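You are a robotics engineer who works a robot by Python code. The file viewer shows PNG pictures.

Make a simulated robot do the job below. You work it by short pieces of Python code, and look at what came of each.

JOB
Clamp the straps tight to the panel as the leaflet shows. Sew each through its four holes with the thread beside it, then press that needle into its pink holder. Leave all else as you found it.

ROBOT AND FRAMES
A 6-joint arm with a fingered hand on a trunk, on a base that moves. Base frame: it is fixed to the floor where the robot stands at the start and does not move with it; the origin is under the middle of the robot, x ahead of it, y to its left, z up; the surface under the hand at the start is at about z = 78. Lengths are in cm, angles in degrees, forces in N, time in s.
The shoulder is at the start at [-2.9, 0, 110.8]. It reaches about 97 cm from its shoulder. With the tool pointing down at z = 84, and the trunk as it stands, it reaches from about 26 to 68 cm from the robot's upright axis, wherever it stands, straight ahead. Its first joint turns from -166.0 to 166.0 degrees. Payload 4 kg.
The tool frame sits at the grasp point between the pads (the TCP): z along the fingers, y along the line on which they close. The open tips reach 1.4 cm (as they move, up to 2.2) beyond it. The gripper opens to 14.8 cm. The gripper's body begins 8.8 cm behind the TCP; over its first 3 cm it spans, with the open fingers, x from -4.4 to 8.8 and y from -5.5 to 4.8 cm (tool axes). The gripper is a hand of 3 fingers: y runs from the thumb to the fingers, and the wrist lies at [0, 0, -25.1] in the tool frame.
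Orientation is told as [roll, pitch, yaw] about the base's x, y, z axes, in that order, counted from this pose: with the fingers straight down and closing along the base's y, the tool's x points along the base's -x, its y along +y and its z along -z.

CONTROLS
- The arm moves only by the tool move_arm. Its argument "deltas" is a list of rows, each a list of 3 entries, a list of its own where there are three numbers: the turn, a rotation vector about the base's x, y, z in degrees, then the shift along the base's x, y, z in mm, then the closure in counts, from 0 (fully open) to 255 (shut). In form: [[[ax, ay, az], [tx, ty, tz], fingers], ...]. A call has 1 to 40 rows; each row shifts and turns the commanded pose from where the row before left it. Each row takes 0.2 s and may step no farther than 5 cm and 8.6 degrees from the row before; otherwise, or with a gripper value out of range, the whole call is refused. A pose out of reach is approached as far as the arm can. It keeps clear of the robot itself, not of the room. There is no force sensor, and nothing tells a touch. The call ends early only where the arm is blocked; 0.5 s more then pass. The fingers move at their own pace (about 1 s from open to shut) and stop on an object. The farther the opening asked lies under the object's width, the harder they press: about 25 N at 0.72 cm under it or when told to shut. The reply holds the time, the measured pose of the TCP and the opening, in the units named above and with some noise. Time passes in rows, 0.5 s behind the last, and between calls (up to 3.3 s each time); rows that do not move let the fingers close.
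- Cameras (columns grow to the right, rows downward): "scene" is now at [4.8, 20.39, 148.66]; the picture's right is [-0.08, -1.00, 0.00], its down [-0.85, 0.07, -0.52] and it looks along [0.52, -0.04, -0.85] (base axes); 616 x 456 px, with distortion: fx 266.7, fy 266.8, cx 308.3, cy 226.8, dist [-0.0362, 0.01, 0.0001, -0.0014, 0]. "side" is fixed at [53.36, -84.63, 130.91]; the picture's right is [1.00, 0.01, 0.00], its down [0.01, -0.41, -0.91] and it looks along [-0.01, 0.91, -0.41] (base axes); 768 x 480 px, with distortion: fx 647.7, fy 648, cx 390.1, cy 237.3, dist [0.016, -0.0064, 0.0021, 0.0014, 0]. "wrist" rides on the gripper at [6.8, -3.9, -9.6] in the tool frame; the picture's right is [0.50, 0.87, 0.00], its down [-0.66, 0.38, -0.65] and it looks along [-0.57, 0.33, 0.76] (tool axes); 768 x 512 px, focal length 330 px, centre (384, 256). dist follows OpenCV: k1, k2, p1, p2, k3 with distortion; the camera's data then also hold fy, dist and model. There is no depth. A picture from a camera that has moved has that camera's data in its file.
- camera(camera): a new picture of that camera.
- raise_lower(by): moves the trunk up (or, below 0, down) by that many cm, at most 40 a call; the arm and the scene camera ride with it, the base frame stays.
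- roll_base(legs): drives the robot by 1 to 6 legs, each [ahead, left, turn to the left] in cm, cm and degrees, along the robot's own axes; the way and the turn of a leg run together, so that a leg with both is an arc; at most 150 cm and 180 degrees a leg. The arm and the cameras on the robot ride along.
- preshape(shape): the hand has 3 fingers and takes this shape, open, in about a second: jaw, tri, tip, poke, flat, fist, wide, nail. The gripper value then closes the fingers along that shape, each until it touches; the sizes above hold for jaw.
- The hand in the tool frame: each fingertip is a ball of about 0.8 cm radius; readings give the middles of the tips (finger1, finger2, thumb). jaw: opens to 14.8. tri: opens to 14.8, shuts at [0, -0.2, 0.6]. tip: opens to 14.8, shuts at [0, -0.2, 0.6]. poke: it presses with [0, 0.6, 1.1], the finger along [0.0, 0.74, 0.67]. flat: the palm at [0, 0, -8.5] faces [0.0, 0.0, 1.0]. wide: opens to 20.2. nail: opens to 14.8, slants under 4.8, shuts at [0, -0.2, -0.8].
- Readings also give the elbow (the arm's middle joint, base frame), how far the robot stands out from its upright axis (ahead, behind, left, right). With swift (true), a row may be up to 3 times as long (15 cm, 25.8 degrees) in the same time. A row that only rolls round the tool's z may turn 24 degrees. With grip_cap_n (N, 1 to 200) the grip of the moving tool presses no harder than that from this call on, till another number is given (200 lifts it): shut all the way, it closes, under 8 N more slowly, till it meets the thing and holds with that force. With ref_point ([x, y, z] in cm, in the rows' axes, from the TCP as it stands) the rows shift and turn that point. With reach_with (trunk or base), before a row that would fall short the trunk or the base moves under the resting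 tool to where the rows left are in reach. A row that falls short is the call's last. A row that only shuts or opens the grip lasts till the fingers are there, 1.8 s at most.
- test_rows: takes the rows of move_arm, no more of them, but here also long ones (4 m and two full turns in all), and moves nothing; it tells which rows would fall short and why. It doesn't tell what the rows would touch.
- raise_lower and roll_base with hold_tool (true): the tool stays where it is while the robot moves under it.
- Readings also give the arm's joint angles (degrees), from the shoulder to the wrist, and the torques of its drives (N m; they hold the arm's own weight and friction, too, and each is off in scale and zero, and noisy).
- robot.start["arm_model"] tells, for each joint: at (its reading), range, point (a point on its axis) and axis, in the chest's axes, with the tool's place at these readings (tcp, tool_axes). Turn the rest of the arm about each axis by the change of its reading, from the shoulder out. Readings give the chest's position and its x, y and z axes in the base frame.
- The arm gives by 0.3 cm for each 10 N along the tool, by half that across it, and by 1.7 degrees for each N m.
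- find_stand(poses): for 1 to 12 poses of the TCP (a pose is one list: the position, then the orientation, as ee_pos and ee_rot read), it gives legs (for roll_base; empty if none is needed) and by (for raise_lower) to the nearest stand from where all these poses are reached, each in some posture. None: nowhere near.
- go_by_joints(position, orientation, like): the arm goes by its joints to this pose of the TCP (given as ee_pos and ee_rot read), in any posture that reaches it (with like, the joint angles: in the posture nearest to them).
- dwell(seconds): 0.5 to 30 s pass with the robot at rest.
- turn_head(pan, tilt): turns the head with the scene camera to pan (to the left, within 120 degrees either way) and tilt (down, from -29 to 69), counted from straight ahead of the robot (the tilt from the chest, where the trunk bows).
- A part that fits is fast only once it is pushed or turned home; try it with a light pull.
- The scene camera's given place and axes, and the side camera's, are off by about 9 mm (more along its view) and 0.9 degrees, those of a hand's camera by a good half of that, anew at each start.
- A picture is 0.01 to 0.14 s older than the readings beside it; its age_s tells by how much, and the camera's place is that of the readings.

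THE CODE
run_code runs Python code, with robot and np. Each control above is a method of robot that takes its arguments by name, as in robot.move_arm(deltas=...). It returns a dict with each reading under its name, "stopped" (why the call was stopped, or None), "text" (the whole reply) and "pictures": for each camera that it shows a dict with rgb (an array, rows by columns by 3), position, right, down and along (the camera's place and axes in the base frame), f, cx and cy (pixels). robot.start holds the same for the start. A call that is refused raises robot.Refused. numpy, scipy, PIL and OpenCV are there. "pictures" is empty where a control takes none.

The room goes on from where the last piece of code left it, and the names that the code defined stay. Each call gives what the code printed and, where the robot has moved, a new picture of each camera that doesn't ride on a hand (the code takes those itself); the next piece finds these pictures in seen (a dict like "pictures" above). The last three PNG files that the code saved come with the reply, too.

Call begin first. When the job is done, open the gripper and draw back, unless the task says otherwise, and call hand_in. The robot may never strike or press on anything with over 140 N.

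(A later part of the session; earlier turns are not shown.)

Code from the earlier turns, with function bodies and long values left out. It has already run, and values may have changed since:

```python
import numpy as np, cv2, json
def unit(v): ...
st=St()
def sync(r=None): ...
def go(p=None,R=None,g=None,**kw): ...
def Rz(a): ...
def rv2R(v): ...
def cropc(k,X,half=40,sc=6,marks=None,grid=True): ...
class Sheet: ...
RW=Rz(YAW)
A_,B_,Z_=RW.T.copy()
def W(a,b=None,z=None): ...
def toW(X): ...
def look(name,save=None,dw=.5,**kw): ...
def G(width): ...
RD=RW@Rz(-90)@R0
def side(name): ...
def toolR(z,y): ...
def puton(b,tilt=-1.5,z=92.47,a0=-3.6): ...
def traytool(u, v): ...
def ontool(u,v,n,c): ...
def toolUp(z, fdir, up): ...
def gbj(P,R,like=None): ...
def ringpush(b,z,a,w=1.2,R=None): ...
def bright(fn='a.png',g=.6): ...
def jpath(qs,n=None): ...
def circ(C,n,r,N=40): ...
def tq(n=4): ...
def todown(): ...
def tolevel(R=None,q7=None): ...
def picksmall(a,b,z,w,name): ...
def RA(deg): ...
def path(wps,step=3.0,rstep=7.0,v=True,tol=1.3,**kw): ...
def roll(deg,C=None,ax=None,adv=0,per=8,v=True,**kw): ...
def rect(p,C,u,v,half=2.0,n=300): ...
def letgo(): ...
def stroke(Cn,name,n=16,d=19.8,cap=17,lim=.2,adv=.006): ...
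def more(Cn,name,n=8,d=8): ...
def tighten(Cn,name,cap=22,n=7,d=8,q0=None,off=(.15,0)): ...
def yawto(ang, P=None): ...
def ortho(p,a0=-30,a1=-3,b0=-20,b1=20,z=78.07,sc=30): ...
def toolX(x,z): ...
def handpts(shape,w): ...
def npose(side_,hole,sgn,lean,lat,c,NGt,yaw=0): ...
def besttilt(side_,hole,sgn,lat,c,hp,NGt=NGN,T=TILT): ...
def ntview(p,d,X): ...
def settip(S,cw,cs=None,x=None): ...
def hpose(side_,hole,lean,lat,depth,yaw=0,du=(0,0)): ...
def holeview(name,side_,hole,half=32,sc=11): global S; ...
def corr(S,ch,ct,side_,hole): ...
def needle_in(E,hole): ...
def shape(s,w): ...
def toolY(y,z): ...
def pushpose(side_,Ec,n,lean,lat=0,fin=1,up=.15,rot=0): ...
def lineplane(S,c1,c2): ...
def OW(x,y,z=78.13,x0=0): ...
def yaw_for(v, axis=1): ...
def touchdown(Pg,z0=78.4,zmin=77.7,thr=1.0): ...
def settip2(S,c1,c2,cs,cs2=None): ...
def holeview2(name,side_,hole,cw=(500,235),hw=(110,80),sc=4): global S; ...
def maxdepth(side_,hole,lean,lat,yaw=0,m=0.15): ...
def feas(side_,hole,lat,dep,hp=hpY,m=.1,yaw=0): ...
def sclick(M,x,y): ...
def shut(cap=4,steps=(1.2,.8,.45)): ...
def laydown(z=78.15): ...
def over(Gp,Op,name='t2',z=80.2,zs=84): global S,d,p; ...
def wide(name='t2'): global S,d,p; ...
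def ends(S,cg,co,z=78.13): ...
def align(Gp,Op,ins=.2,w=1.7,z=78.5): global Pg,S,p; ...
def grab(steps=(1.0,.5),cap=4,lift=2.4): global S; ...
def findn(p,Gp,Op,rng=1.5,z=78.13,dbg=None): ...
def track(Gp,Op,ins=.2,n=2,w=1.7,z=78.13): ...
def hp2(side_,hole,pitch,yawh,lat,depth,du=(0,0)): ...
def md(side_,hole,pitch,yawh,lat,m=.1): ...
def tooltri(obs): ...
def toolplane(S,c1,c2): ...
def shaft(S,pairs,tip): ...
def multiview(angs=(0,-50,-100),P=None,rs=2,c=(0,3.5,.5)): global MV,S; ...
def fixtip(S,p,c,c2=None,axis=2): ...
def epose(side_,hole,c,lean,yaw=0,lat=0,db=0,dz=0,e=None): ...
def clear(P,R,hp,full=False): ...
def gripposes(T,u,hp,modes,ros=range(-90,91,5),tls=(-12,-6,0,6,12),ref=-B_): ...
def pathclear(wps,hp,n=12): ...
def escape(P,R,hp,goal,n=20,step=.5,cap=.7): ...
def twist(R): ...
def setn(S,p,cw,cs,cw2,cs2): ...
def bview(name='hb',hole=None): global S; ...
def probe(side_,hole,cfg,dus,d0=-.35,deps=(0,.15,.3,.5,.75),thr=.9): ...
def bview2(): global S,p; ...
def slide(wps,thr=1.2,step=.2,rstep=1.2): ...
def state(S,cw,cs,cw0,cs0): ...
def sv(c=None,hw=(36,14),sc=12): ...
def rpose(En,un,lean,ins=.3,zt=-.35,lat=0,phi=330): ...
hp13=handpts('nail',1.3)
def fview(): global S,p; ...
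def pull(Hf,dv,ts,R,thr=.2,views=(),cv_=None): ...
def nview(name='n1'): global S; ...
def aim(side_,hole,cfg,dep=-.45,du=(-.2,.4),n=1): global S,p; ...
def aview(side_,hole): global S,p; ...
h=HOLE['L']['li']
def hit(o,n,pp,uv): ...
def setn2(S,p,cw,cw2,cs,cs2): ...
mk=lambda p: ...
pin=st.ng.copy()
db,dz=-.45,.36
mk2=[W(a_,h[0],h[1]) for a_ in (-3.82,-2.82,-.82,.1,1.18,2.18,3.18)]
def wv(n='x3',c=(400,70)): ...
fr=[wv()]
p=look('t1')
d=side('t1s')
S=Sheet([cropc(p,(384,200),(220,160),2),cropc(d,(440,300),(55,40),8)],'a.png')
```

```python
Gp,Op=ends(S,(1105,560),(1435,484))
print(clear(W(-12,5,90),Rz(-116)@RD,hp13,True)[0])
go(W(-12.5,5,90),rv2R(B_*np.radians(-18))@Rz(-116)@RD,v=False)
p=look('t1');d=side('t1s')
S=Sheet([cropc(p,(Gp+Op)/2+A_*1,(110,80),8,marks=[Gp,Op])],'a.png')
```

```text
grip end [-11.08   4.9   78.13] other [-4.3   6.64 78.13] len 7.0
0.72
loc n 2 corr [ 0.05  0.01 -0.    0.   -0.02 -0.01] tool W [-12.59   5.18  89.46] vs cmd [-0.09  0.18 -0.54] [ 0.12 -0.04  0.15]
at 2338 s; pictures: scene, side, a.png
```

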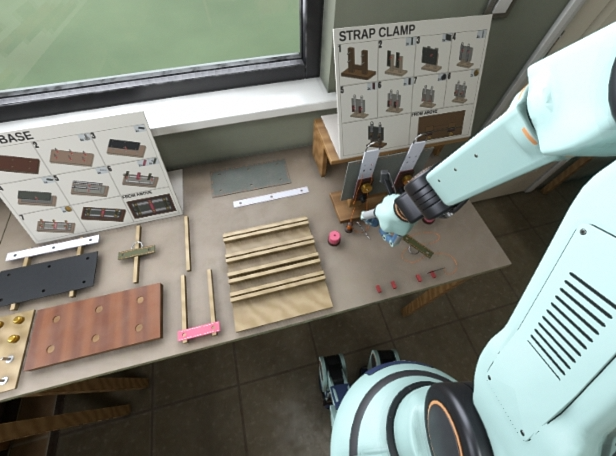

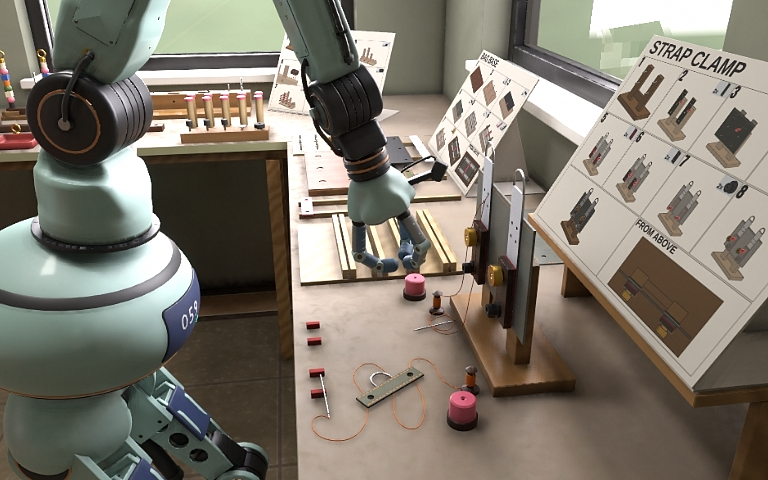

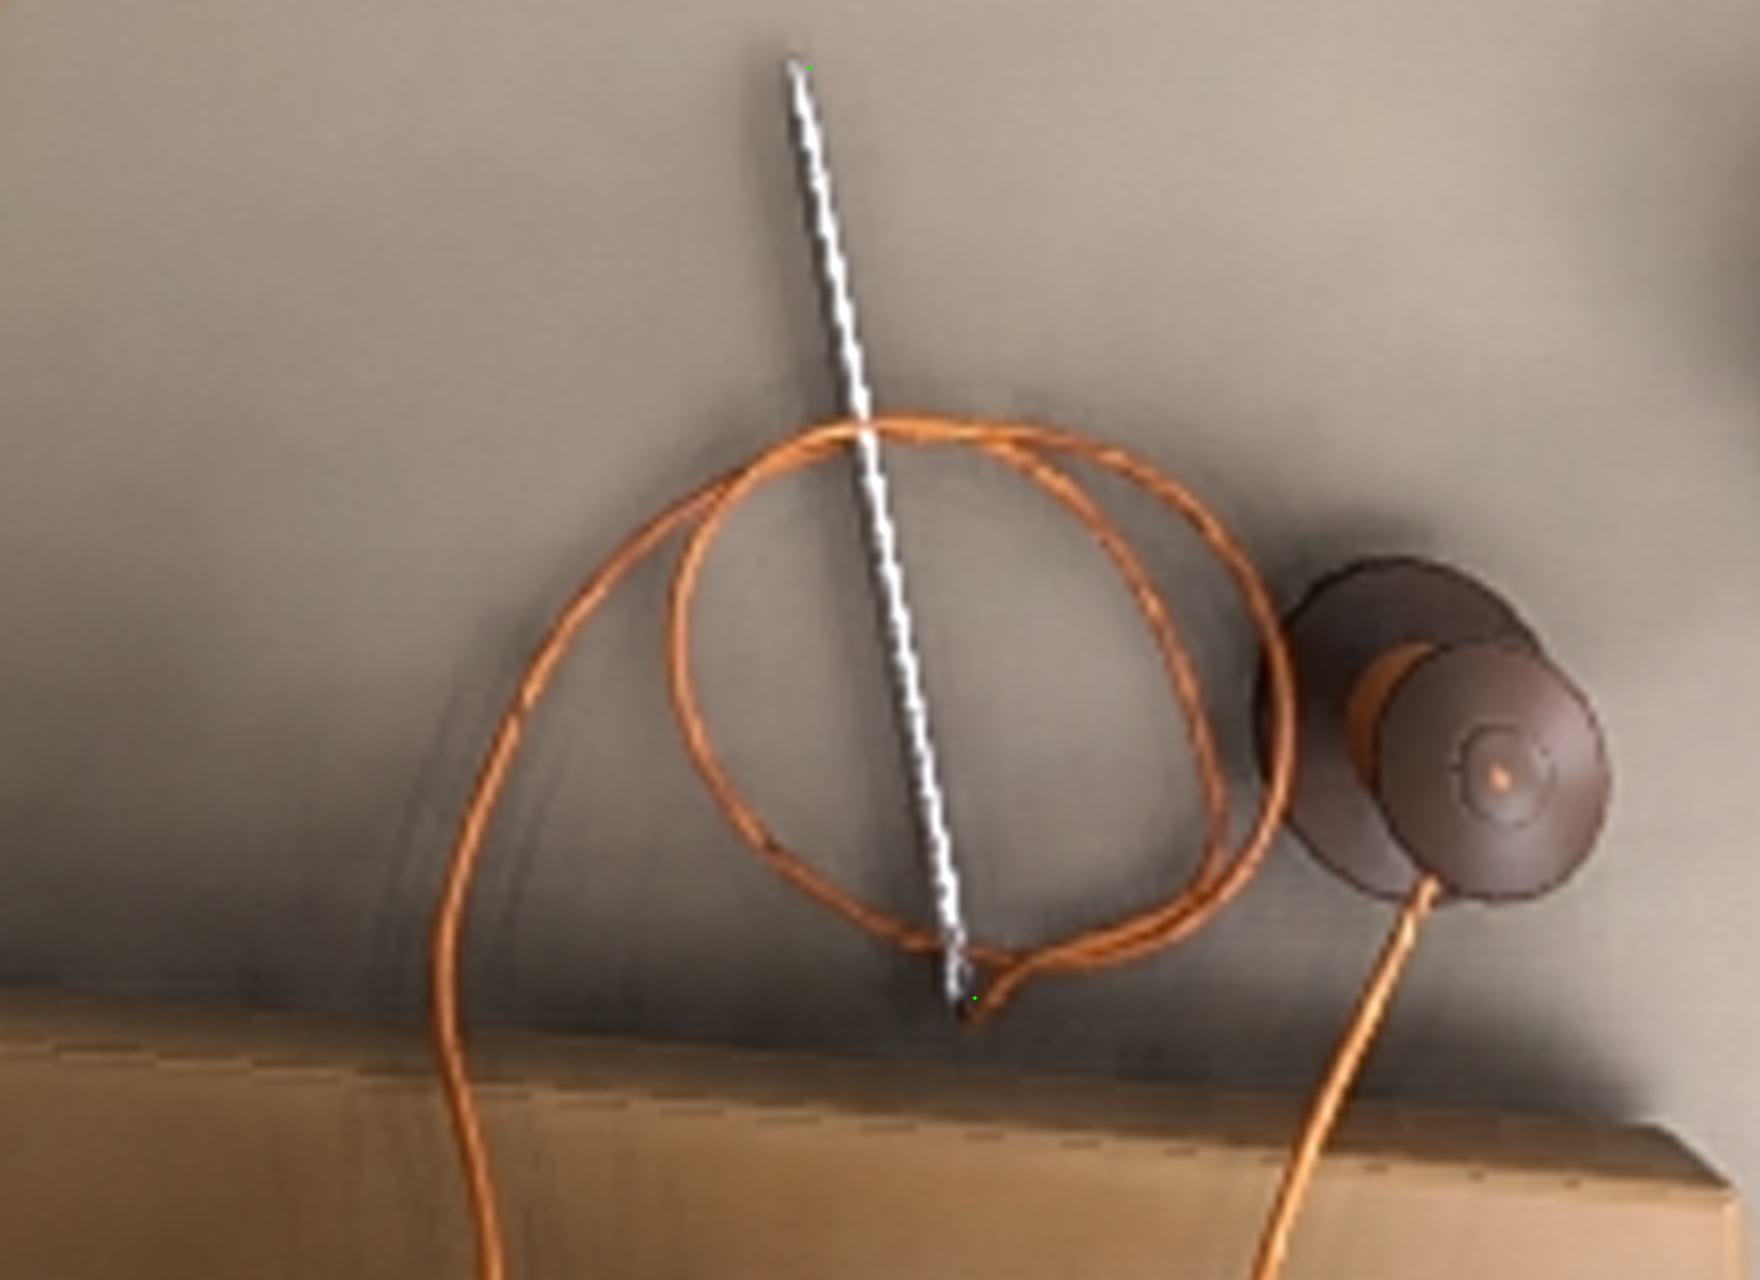

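```python
Gp,Op=ends(S,(793,62),(962,1012))
v=unit((Op-Gp)*[1,1,0]);print(yaw_for(v),clear(np.r_[(Gp+v*.4)[:2],78.5],Rz(yaw_for(v))@RD,hp13,True))
go(W(-15,4.5,89),Rz(-116)@RD,G(1.5),v=False)
yawto(yaw_for(v),W(-13,4.5,86))
go(np.r_[(Gp+v*.4)[:2],80.2],v=False)
Gp,Op=track(Gp,Op,ins=.4,w=1.5)
p=look('t3');S=Sheet([cropc(p,(450,245),(110,80),6,marks=[Gp,Op,p['TP']*[1,1,0]+[0,0,78.13]])],'a.png')
```

```text
grip end [-11.11   4.76  78.13] other [-4.2   6.55 78.13] len 7.14
14.525271819300167 (np.float64(0.56), array([ 1.23,  0.71, -0.86,  0.8 ]), array([-30.,  40., -60., 100.,  70.,  78.]), np.float64(10.39), array([  0. ,   3.6, -10. ,   1.3]))
findn score 20 dt -0.23 -0.27
findn score 25 dt 0.07 0.13
loc n 0 corr [0. 0. 0. 0. 0. 0.] tool W [-10.64   4.68  78.17] vs cmd [-0.09  0.16 -0.33] [-0.13 -0.27  0.18]
at 2348 s; pictures: scene, side, a.png
```

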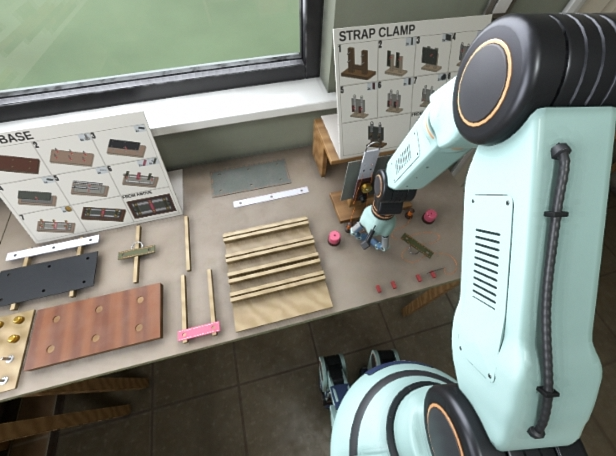

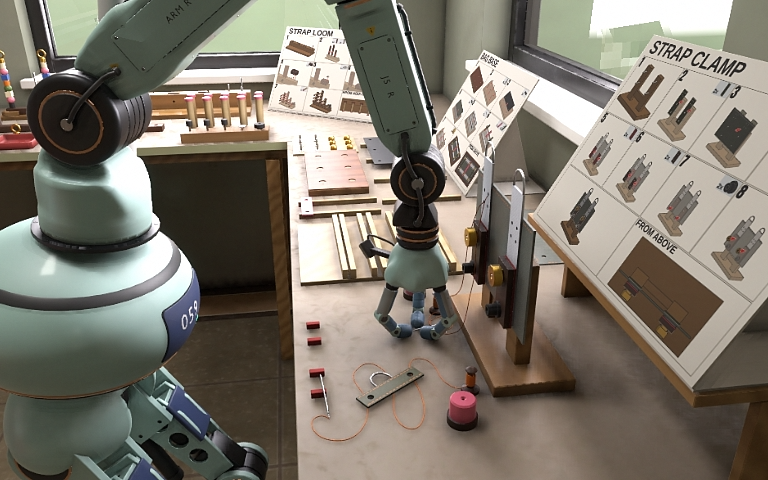

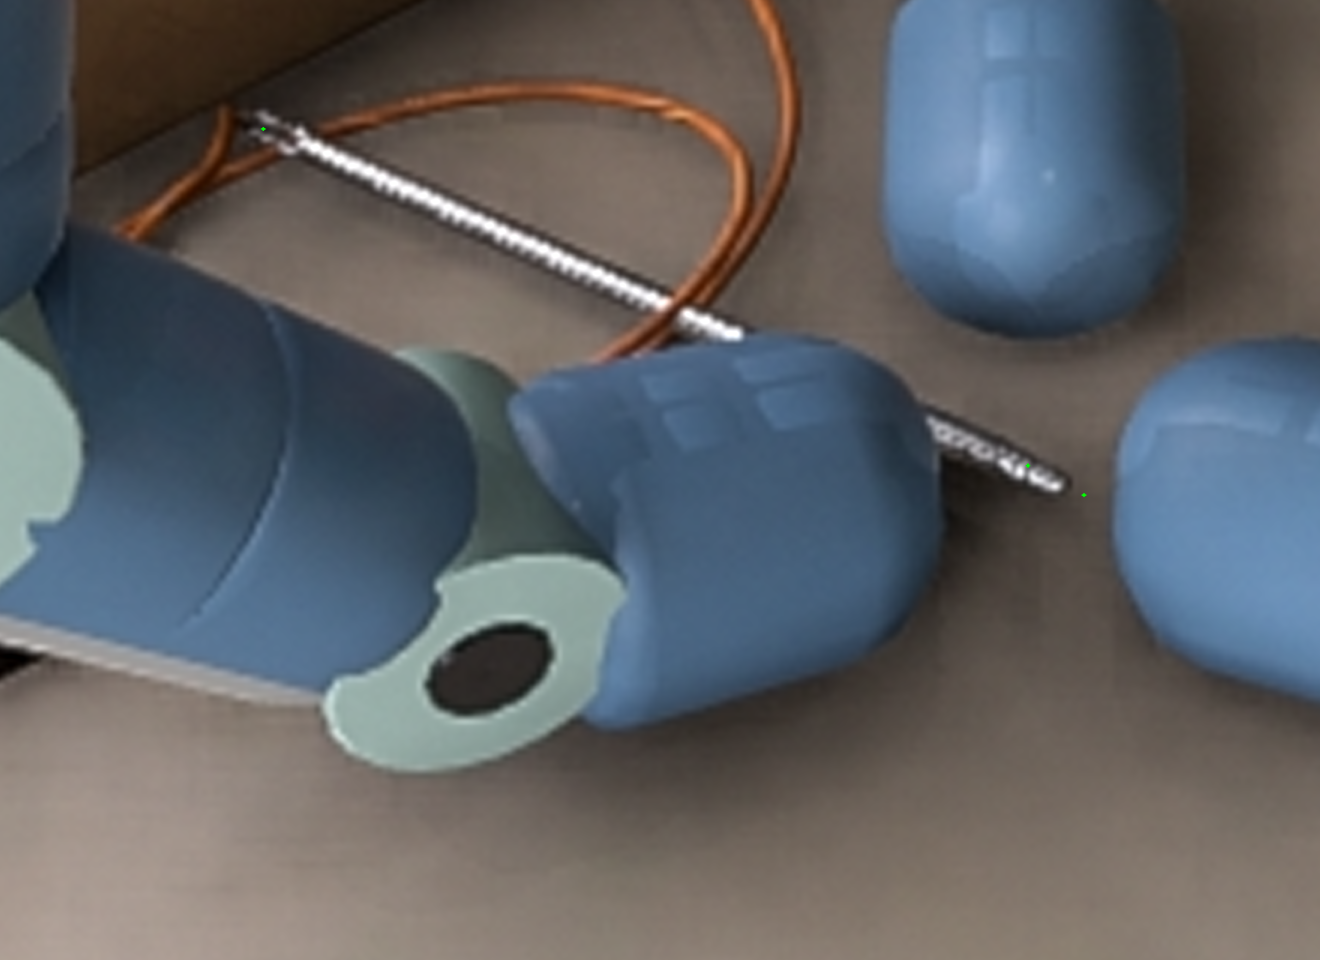

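```python
v=unit((Op-Gp)*[1,1,0])
go(st.p+v*.15,v=False)
touchdown(st.p);shut(5,())
go(st.p+Z_*.5,step=.4,v=False);p2=look('t4',v=False)
go(st.p-v*4+Z_*.3,step=.5,v=False);p3=look('t5',v=False);d=side('t5s');print(st.last['fingertips'])
S=Sheet([cropc(p2,(490,245),(146.67,106.67),3),cropc(p3,(490,245),(146.67,106.67),3),cropc(d,st.p+st.R[:,1]*5,(44,32),10)],'a.png',2)
```

```text
down at 78.05 77.93 [ 0.82  2.36  0.    1.42 -0.05  0.09  0.06] [[1.43, 0.78, -0.89], [-1.21, 0.85, -0.82], [0.07, -1.62, -0.75]]
0.3 [[0.7, 0.41, -0.93], [-0.75, 0.41, -0.91], [0.02, -0.8, -0.92]]
[[0.66, 0.44, -0.74], [-0.67, 0.39, -0.76], [-0.04, -0.75, -0.76]]
at 2358 s; pictures: scene, side, a.png
```

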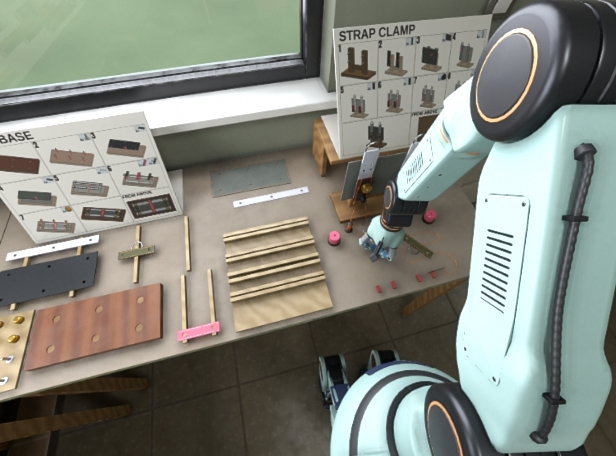

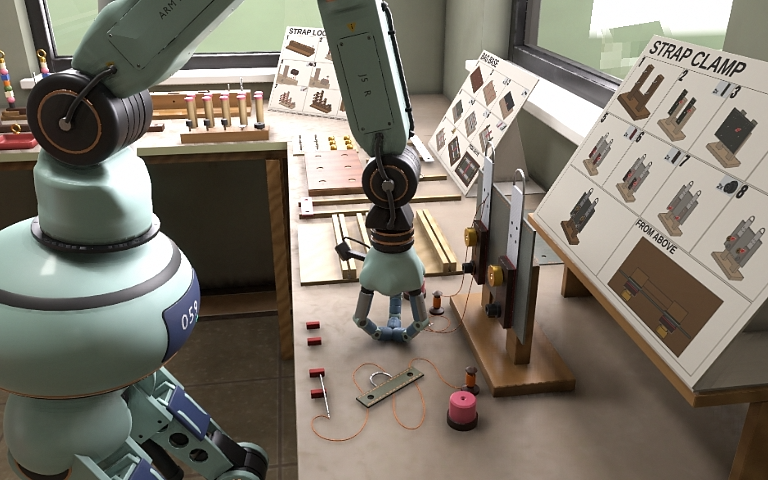

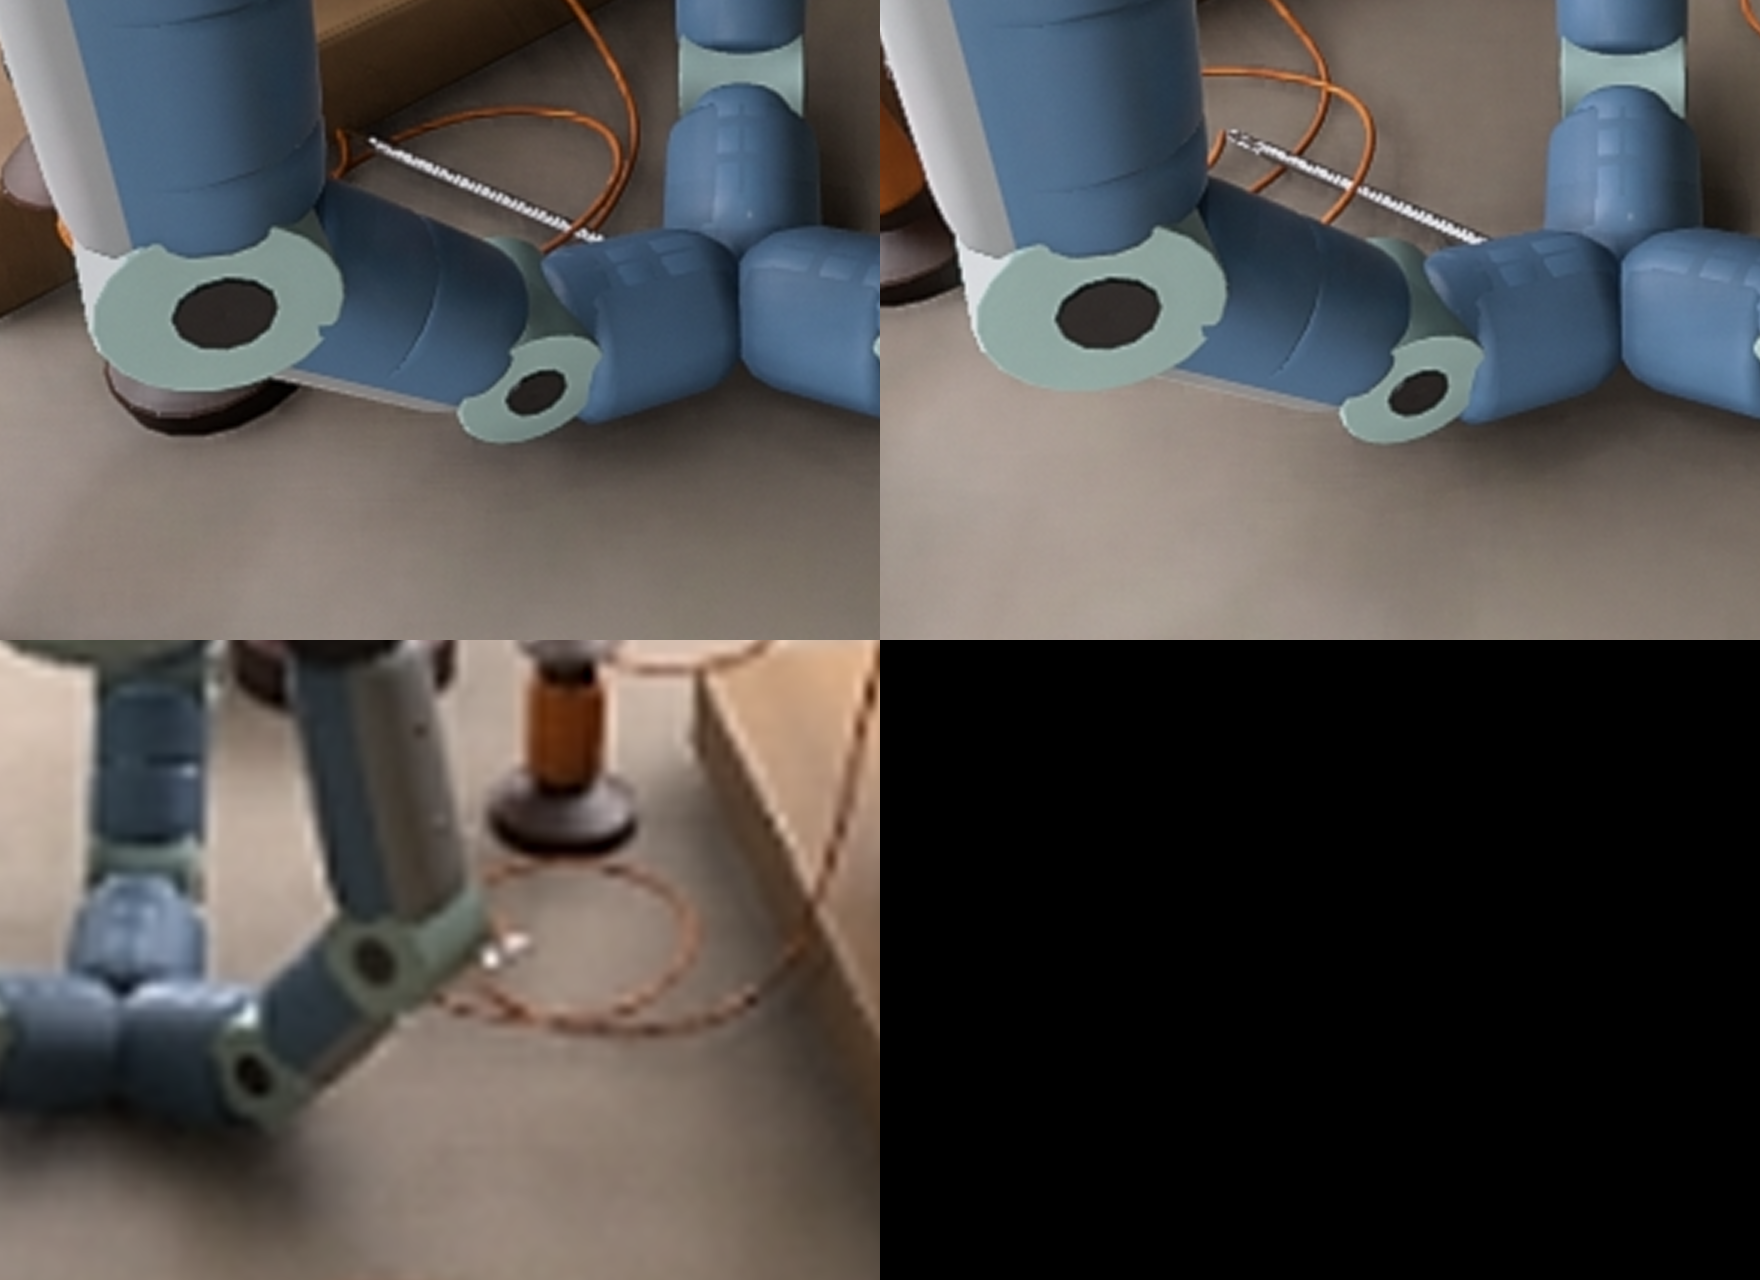

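```python
R0=st.R.copy();n_=np.cross(Z_,v)
go(st.p-v*3,step=.5,v=False);fr=[cropc(side('s'),W(-9,5,84),(55,55),5)]
go(st.p-v*2+Z_*4,rv2R(n_*np.radians(14))@R0,step=.5,rstep=1.5,v=False);fr.append(cropc(side('s'),W(-9,5,84),(55,55),5))
go(st.p+Z_*10,step=.8,v=False);fr.append(cropc(side('s'),W(-9,5,84),(55,55),5))
go(st.p+Z_*10,step=.8,v=False);fr.append(cropc(side('s'),W(-9,5,87),(55,55),5))
p=look('t5',v=False);fr.append(cropc(p,(490,245),(137.5,137.5),2))
print(toW(st.p),st.last['fingertips'])
S=Sheet(fr,'a.png',3)
```

```text
t2359 pos [49.97 -4.36 78.22] rot [  0.2  -0.3 -65.3] err [-0.23  0.3  -0.63] [  0.01  -0.38 -65.3 ] w 0.01 q [6.3, 32.3, 0.0, 129.5, 5.0, 9.5, -36.1] 
t: 2359.1
ee_pos: [49.97, -4.36, 78.22]
ee_rot: [0.2, -0.3, -65.3]
grip_width: 0.01
shape: nail
fingertips: [[0.66, 0.44, -0.74], [-0.67, 0.39, -0.76], [-0.04, -0.75, -0.76]]
joint angles: [6.3, 32.3, 0.0, 129.5, 5.0, 9.5, -36.1]
joint torques: [0.26, -13.65, 0.46, -3.41, -0.32, 0.02, -0.07]
elbow: [40.15, -2.62, 136.71]
joints allow a turn about the tool's z of: [210.0, -140.0]
trunk travel left (down, up): [-25.9, 5.8]
robot x, y, heading: [16.06, -0.3, -0.0]
stands out: [39.6, 28.8, 34.0, 26.0]
chest position: [10.17, 0.08, 111.09]
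chest axes: [[0.9891, -0.003, -0.1473], [0.0031, 1.0, 0.0001], [0.1473, -0.0005, 0.9891]]
head pan, tilt: [-4.6, 58.6]
Traceback (most recent call last):
  File "code301", line 2, in <module>
    go(st.p-v*3,step=.5,v=False);fr=[cropc(side('s'),W(-9,5,84),(55,55),5)]
    ~~^^^^^^^^^^^^^^^^^^^^^^^^^^
  File "code3", line 32, in go
    def go(p=None,R=None,g=None,**kw): return path([(p,R,g)],**kw)
                                              ~~~~^^^^^^^^^^^^^^^^
  File "code90", line 16, in path
    rep(r); print(r['text']); sync(); raise RuntimeError('stopped/short '+str(r['stopped']))
                                      ^^^^^^^^^^^^^^^^^^^^^^^^^^^^^^^^^^^^^^^^^^^^^^^^^^^^^^
RuntimeError: stopped/short None
at 2359 s; pictures: scene, side
```

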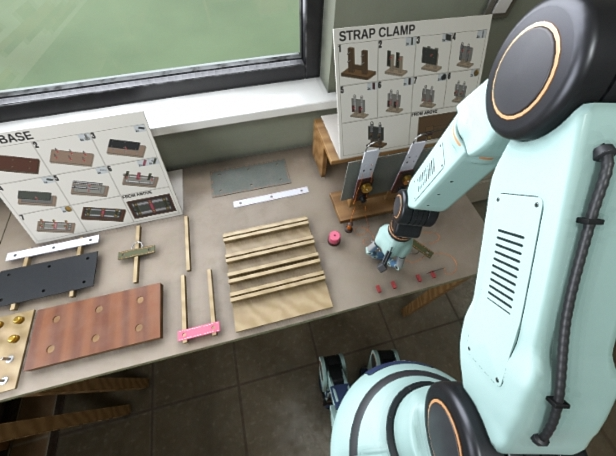

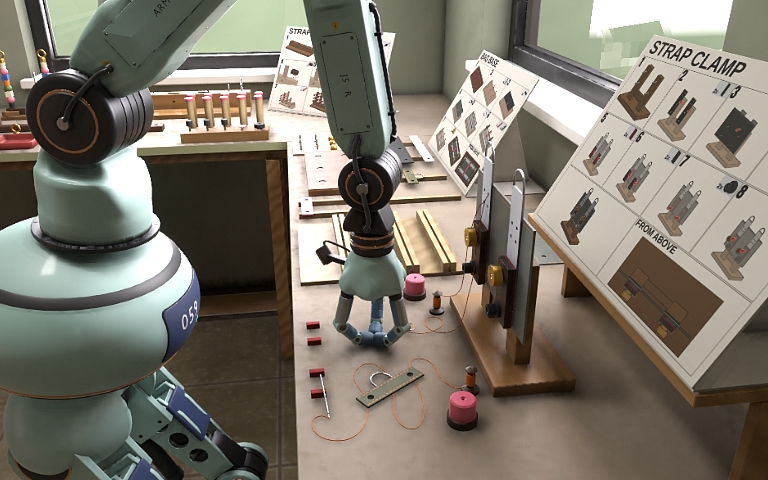

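```python
go(st.p+Z_*1.5,R0,step=.5,v=False);fr=[cropc(side('s'),W(-9,5,84),(55,55),5)]
go(st.p+Z_*4,rv2R(n_*np.radians(14))@R0,step=.5,rstep=1.5,v=False);fr.append(cropc(side('s'),W(-9,5,84),(55,55),5))
go(st.p+Z_*9,step=.8,v=False);fr.append(cropc(side('s'),W(-9,5,84),(55,55),5))
go(st.p+Z_*10,step=.8,v=False);fr.append(cropc(side('s'),W(-9,5,90),(55,55),5))
p=look('t5',v=False);fr.append(cropc(p,(490,245),(137.5,137.5),2))
print(toW(st.p),st.last['fingertips'])
S=Sheet(fr,'a.png',3)
```

```text
[-17.35   3.1  102.72] [[0.66, 0.44, -0.74], [-0.67, 0.39, -0.76], [-0.04, -0.75, -0.76]]
at 2370 s; pictures: scene, side, a.png
```

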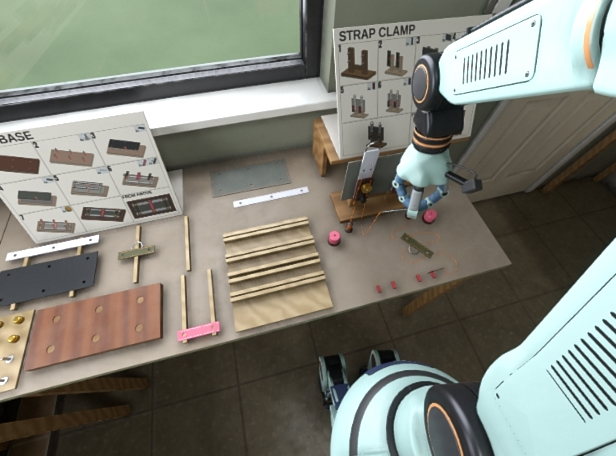

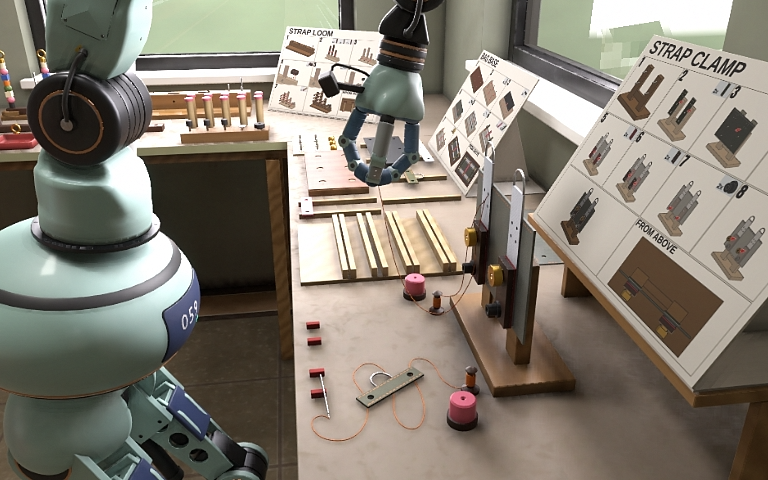

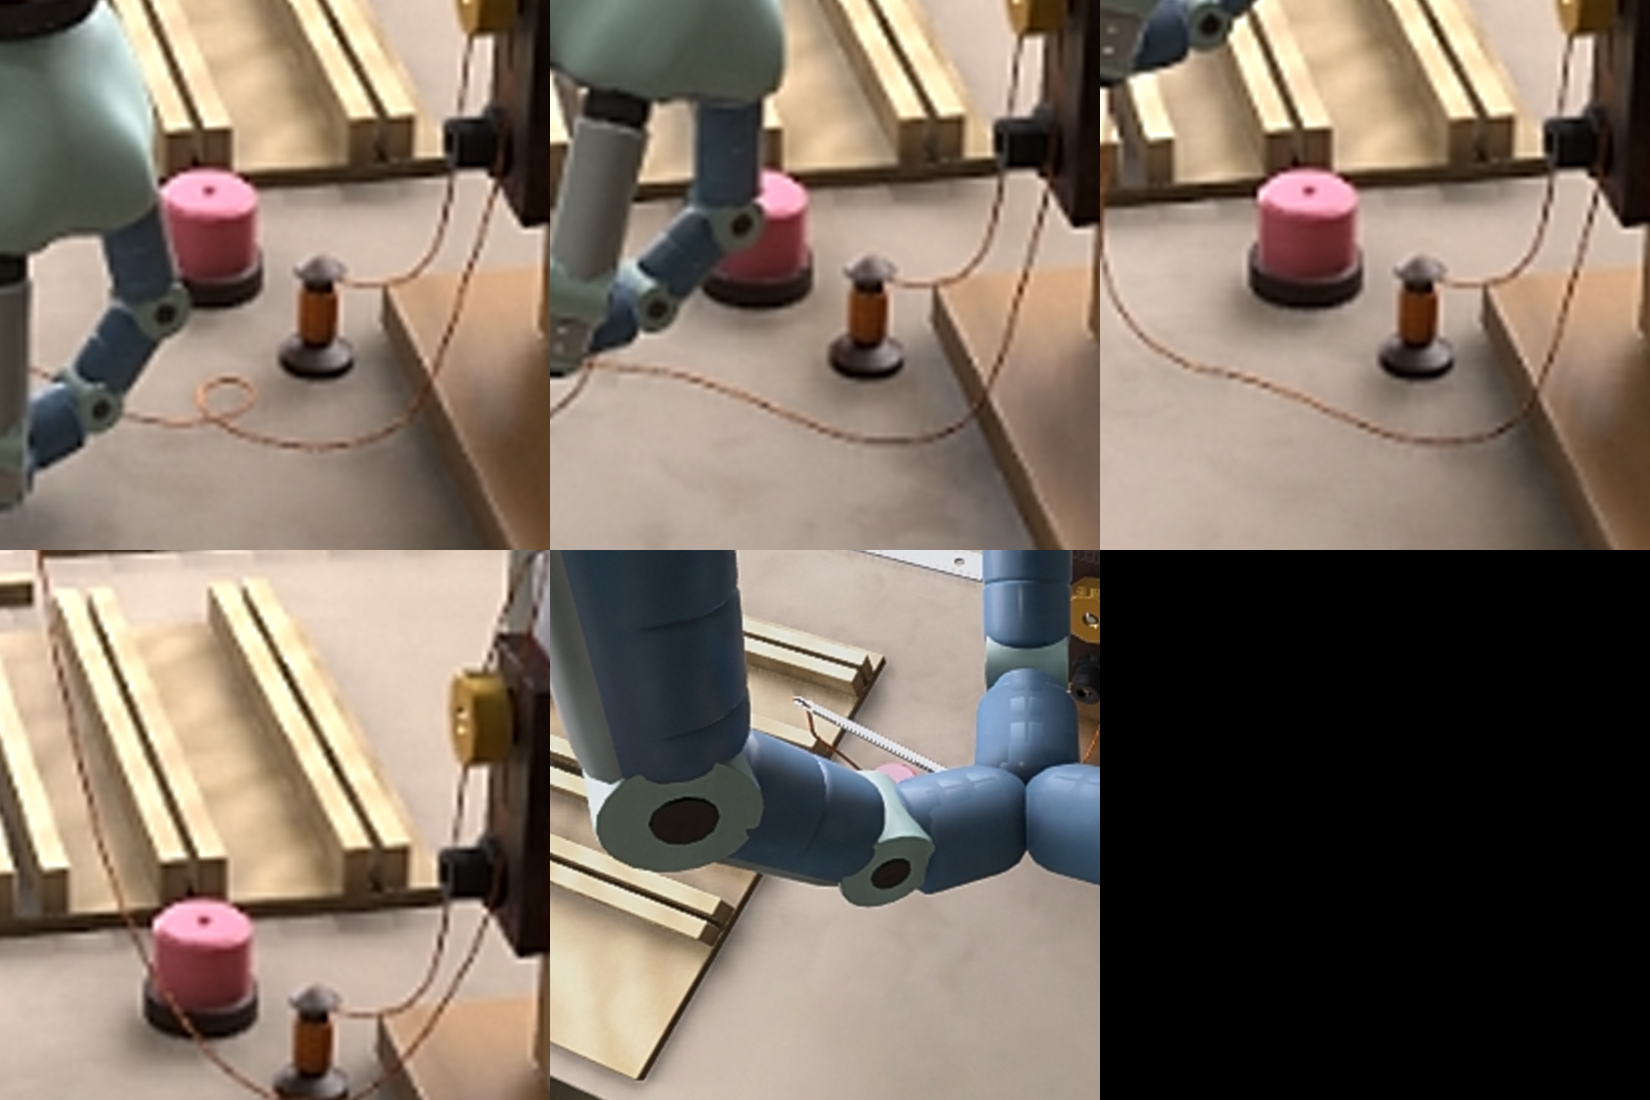

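```python
Rkeep=R0.copy();R0=np.diag([-1.,1.,-1.]);print(RD)
pk=st.p.copy();sync();print(st.p-pk,st.last['ee_rot'],toW(st.p),st.R[:,1]@RW)
```

```text
[[-0.17  0.99  0.  ]
 [ 0.99  0.17  0.  ]
 [ 0.    0.   -1.  ]]
[-0.1  -0.01 -0.03] [-6.1, 13.1, -0.6] [-17.45   3.11 102.69] [ 0.15  0.98 -0.1 ]
at 2370 s; pictures: none, as the robot has not moved
```

```python
go(W(-15.5,2.5,84),Rz(0)@RD,step=1.5,rstep=2,v=False);go(W(-15.5,2.5,79.5),step=1,v=False)
p=look('t5');d=side('t5s')
S=Sheet([cropc(p,(490,245),(146.67,106.67),3),cropc(d,st.p+st.R[:,1]*3,(44,32),10)],'a.png')
```

```text
loc n 0 corr [0. 0. 0. 0. 0. 0.] tool W [-15.37   2.48  79.25] vs cmd [ 0.13 -0.02 -0.25] [ 0.   -0.22  0.24]
at 2381 s; pictures: scene, side, a.png
```

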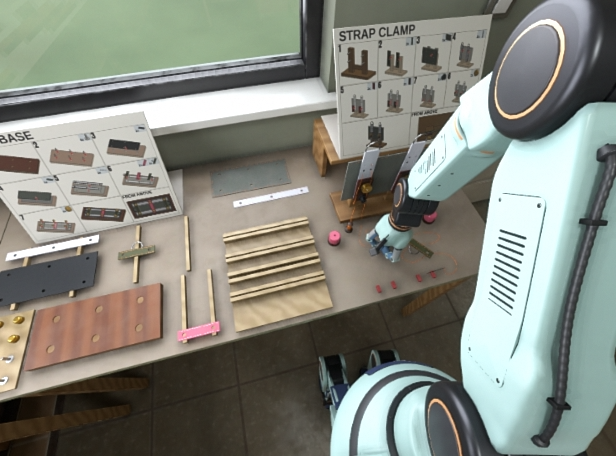

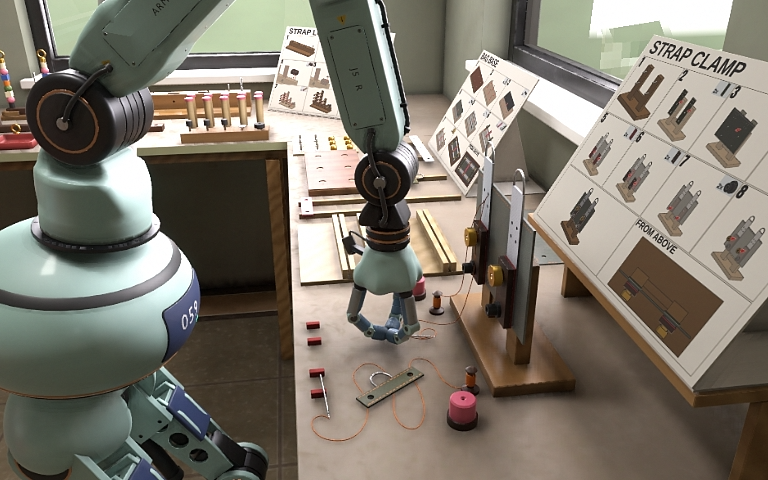

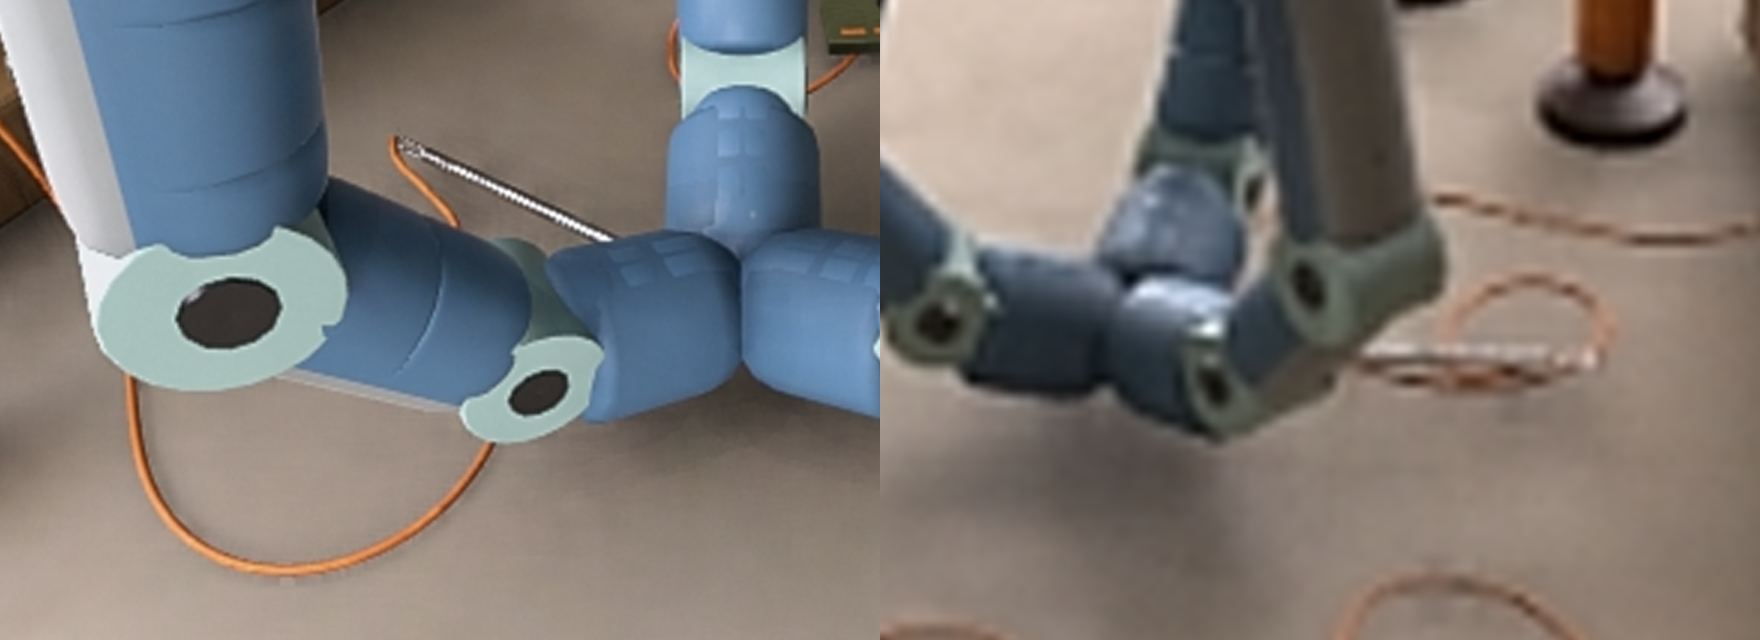

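```python
go(W(-15.5,2.5,78.45),step=.3,v=False)
go(g=G(.4),v=False);go(g=G(1.0),v=False);go(g=G(1.7),v=False);go(st.p+Z_*3,step=.8,v=False)
yawto(-120,W(-15.5,2.5,81.5))
p=look('t5');d=side('t5s')
S=Sheet([cropc(p,(384,150),(220,160),2),cropc(d,W(-12,2.5,78),(44,32),10)],'a.png')
```

```text
loc n 0 corr [0. 0. 0. 0. 0. 0.] tool W [-15.4    2.44  81.39] vs cmd [ 0.1  -0.06 -0.11] [-0.01  0.11  0.01]
at 2390 s; pictures: scene, side, a.png
```

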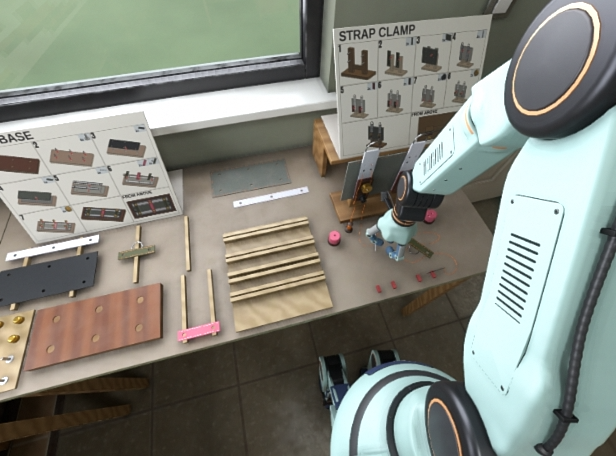

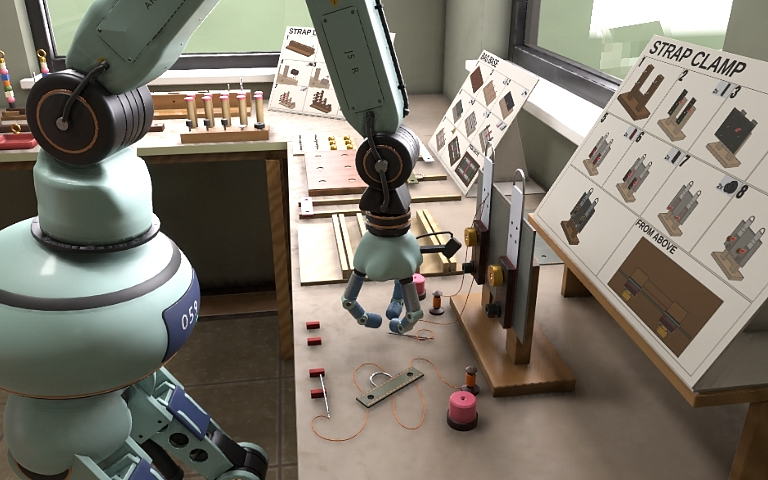

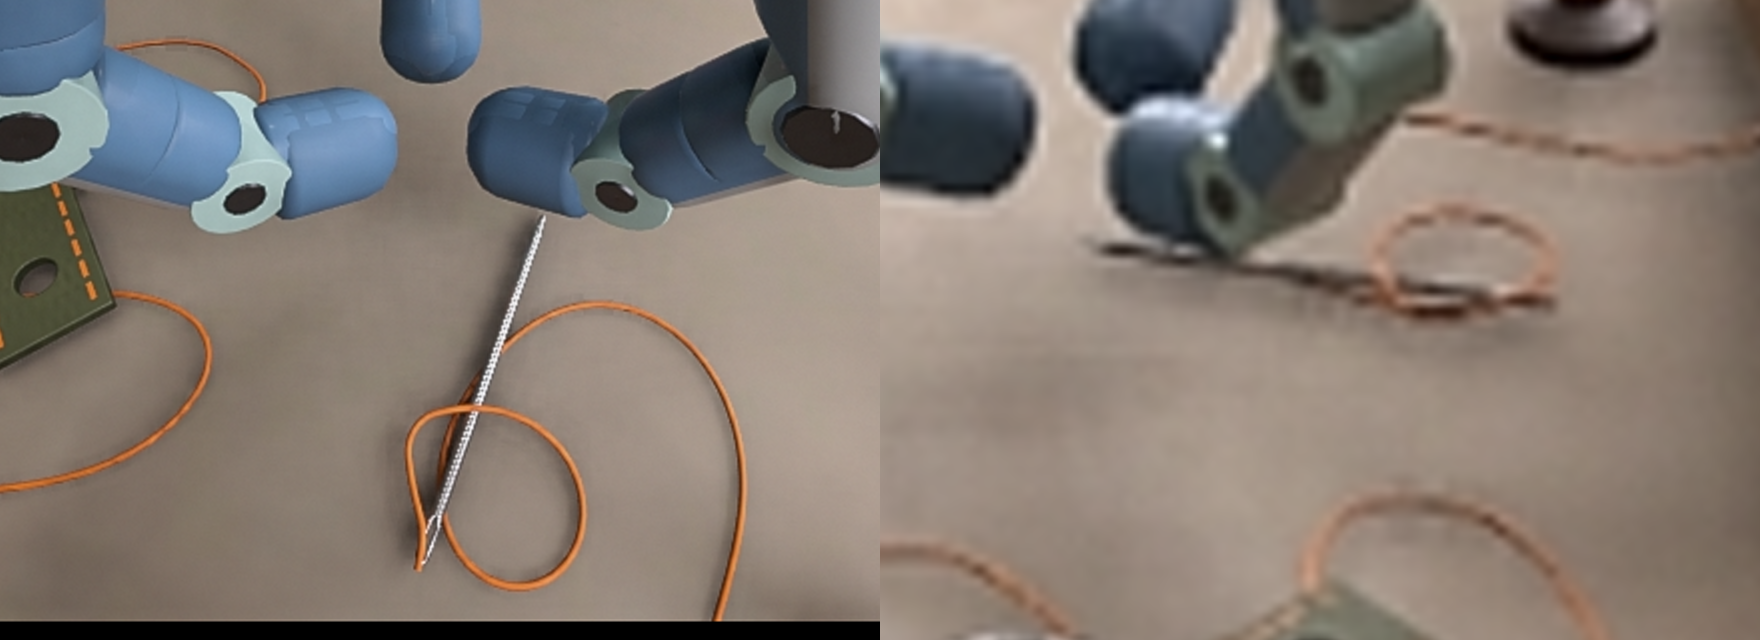

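```python
def track33(Gp,Op,ins=.5,n=2,w=1.5,z=78.13,zs=(79.6,78.6)):
    for i in range(n):
        p=look('t3',v=False);Gp,Op=findn(p,Gp,Op,rng=1.0,z=z);v=unit(Op-Gp);Pg=Gp+v*ins-(p['TP']-p['cp'])
        go(np.r_[Pg[:2],zs[min(i,len(zs)-1)]],Rz(yaw_for(v)-120)@RD,G(w),v=False)
    return Gp,Op
Gp,Op=ends(S,(543,217),(422,570))
Gp,Op=track33(Gp,Op)
p=look('t3');S=Sheet([cropc(p,(384,130),(220,160),3,marks=[Gp,Op,p['TP']*[1,1,0]+[0,0,78.13]])],'a.png')
```

```text
grip end [-15.3    4.99  78.13] other [-8.61  2.3  78.13] len 7.21
findn score 32 dt -0.10 -0.07
findn score 29 dt 0.13 -0.00
loc n 0 corr [0. 0. 0. 0. 0. 0.] tool W [-14.81   4.82  78.38] vs cmd [ 0.09 -0.1  -0.22] [0.02 0.18 0.06]
at 2394 s; pictures: scene, side, a.png
```

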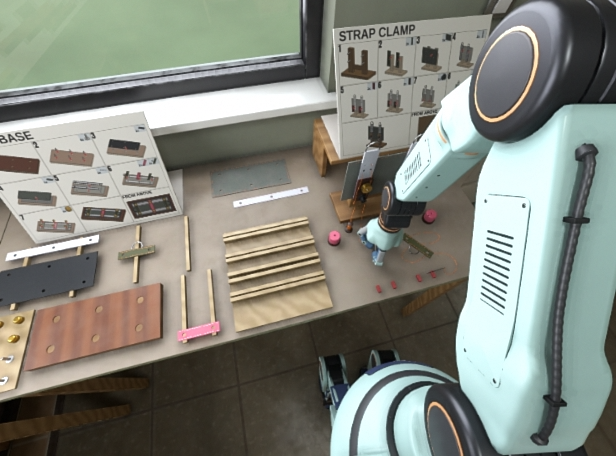

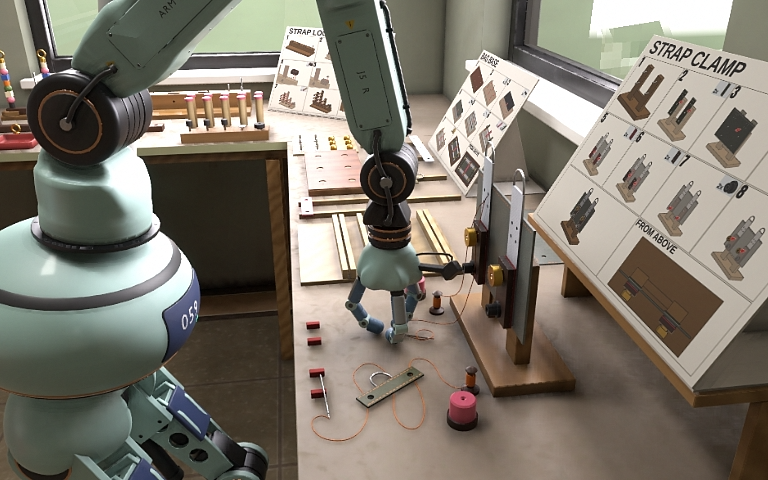

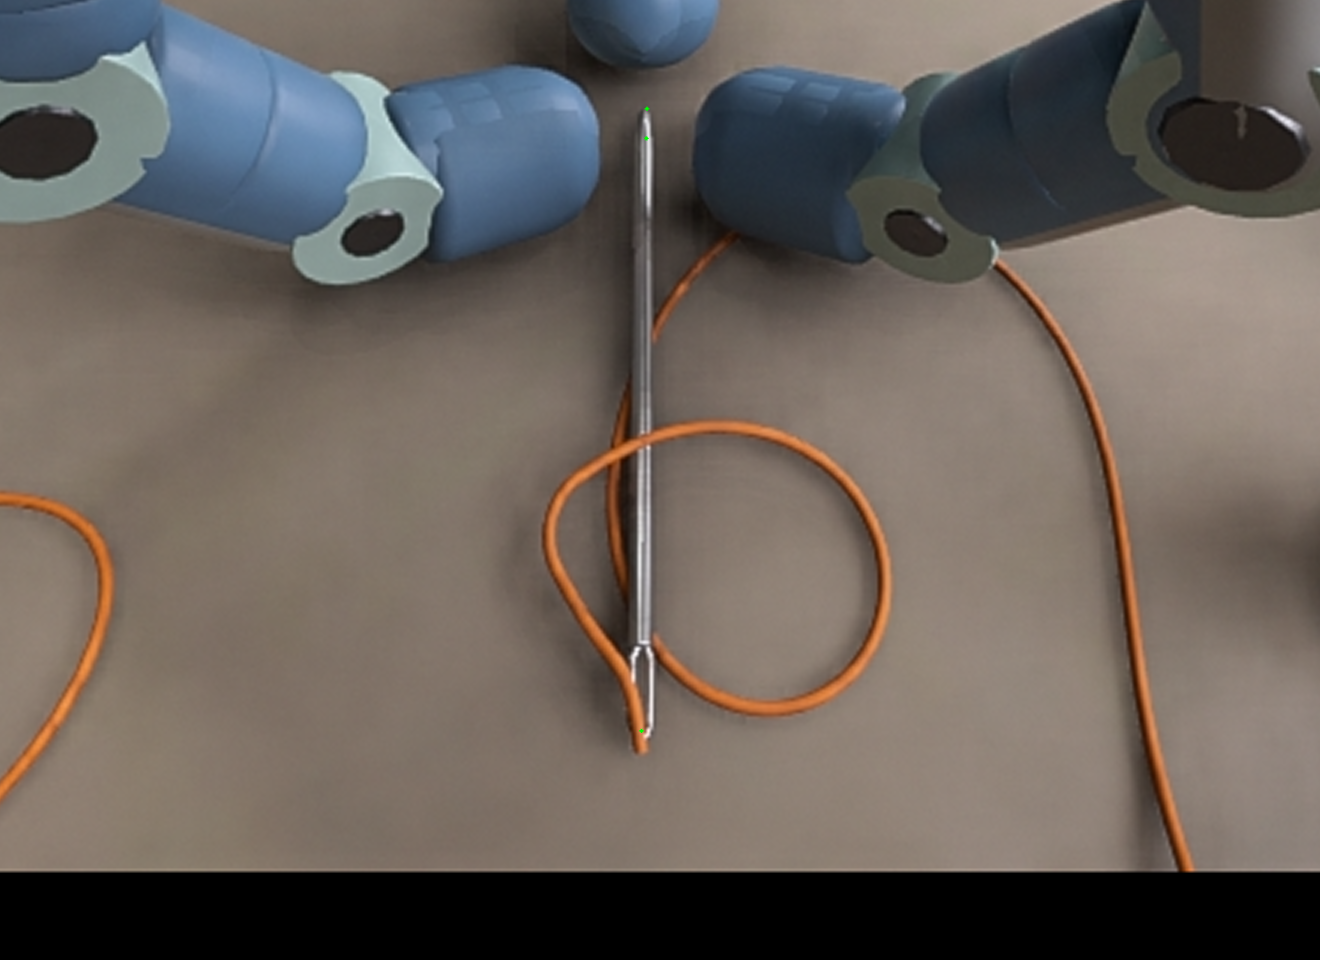

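```python
v=unit((Op-Gp)*[1,1,0])
touchdown(st.p);shut(5,())
go(st.p+Z_*.8,step=.4,v=False);p2=look('t4',v=False)
go(st.p-v*2+Z_*1.5,step=.5,v=False);p3=look('t5',v=False);d=side('t5s');print(st.last['fingertips'])
S=Sheet([cropc(p2,(384,130),(146.67,146.67),2.4),cropc(p3,(384,130),(146.67,146.67),2.4)],'a.png',2)
```

```text
down at 77.95 78.0 [-0.06  1.49  0.16  1.43 -0.14  0.3   0.06] [[1.44, 0.74, -0.82], [-1.29, 0.85, -0.77], [-0.02, -1.53, -0.79]]
0.12 [[0.69, 0.41, -0.73], [-0.63, 0.4, -0.84], [0.02, -0.81, -0.87]]
[[0.66, 0.45, -0.45], [-0.66, 0.36, -0.55], [0.03, -0.55, -0.46]]
at 2403 s; pictures: scene, side, a.png
```

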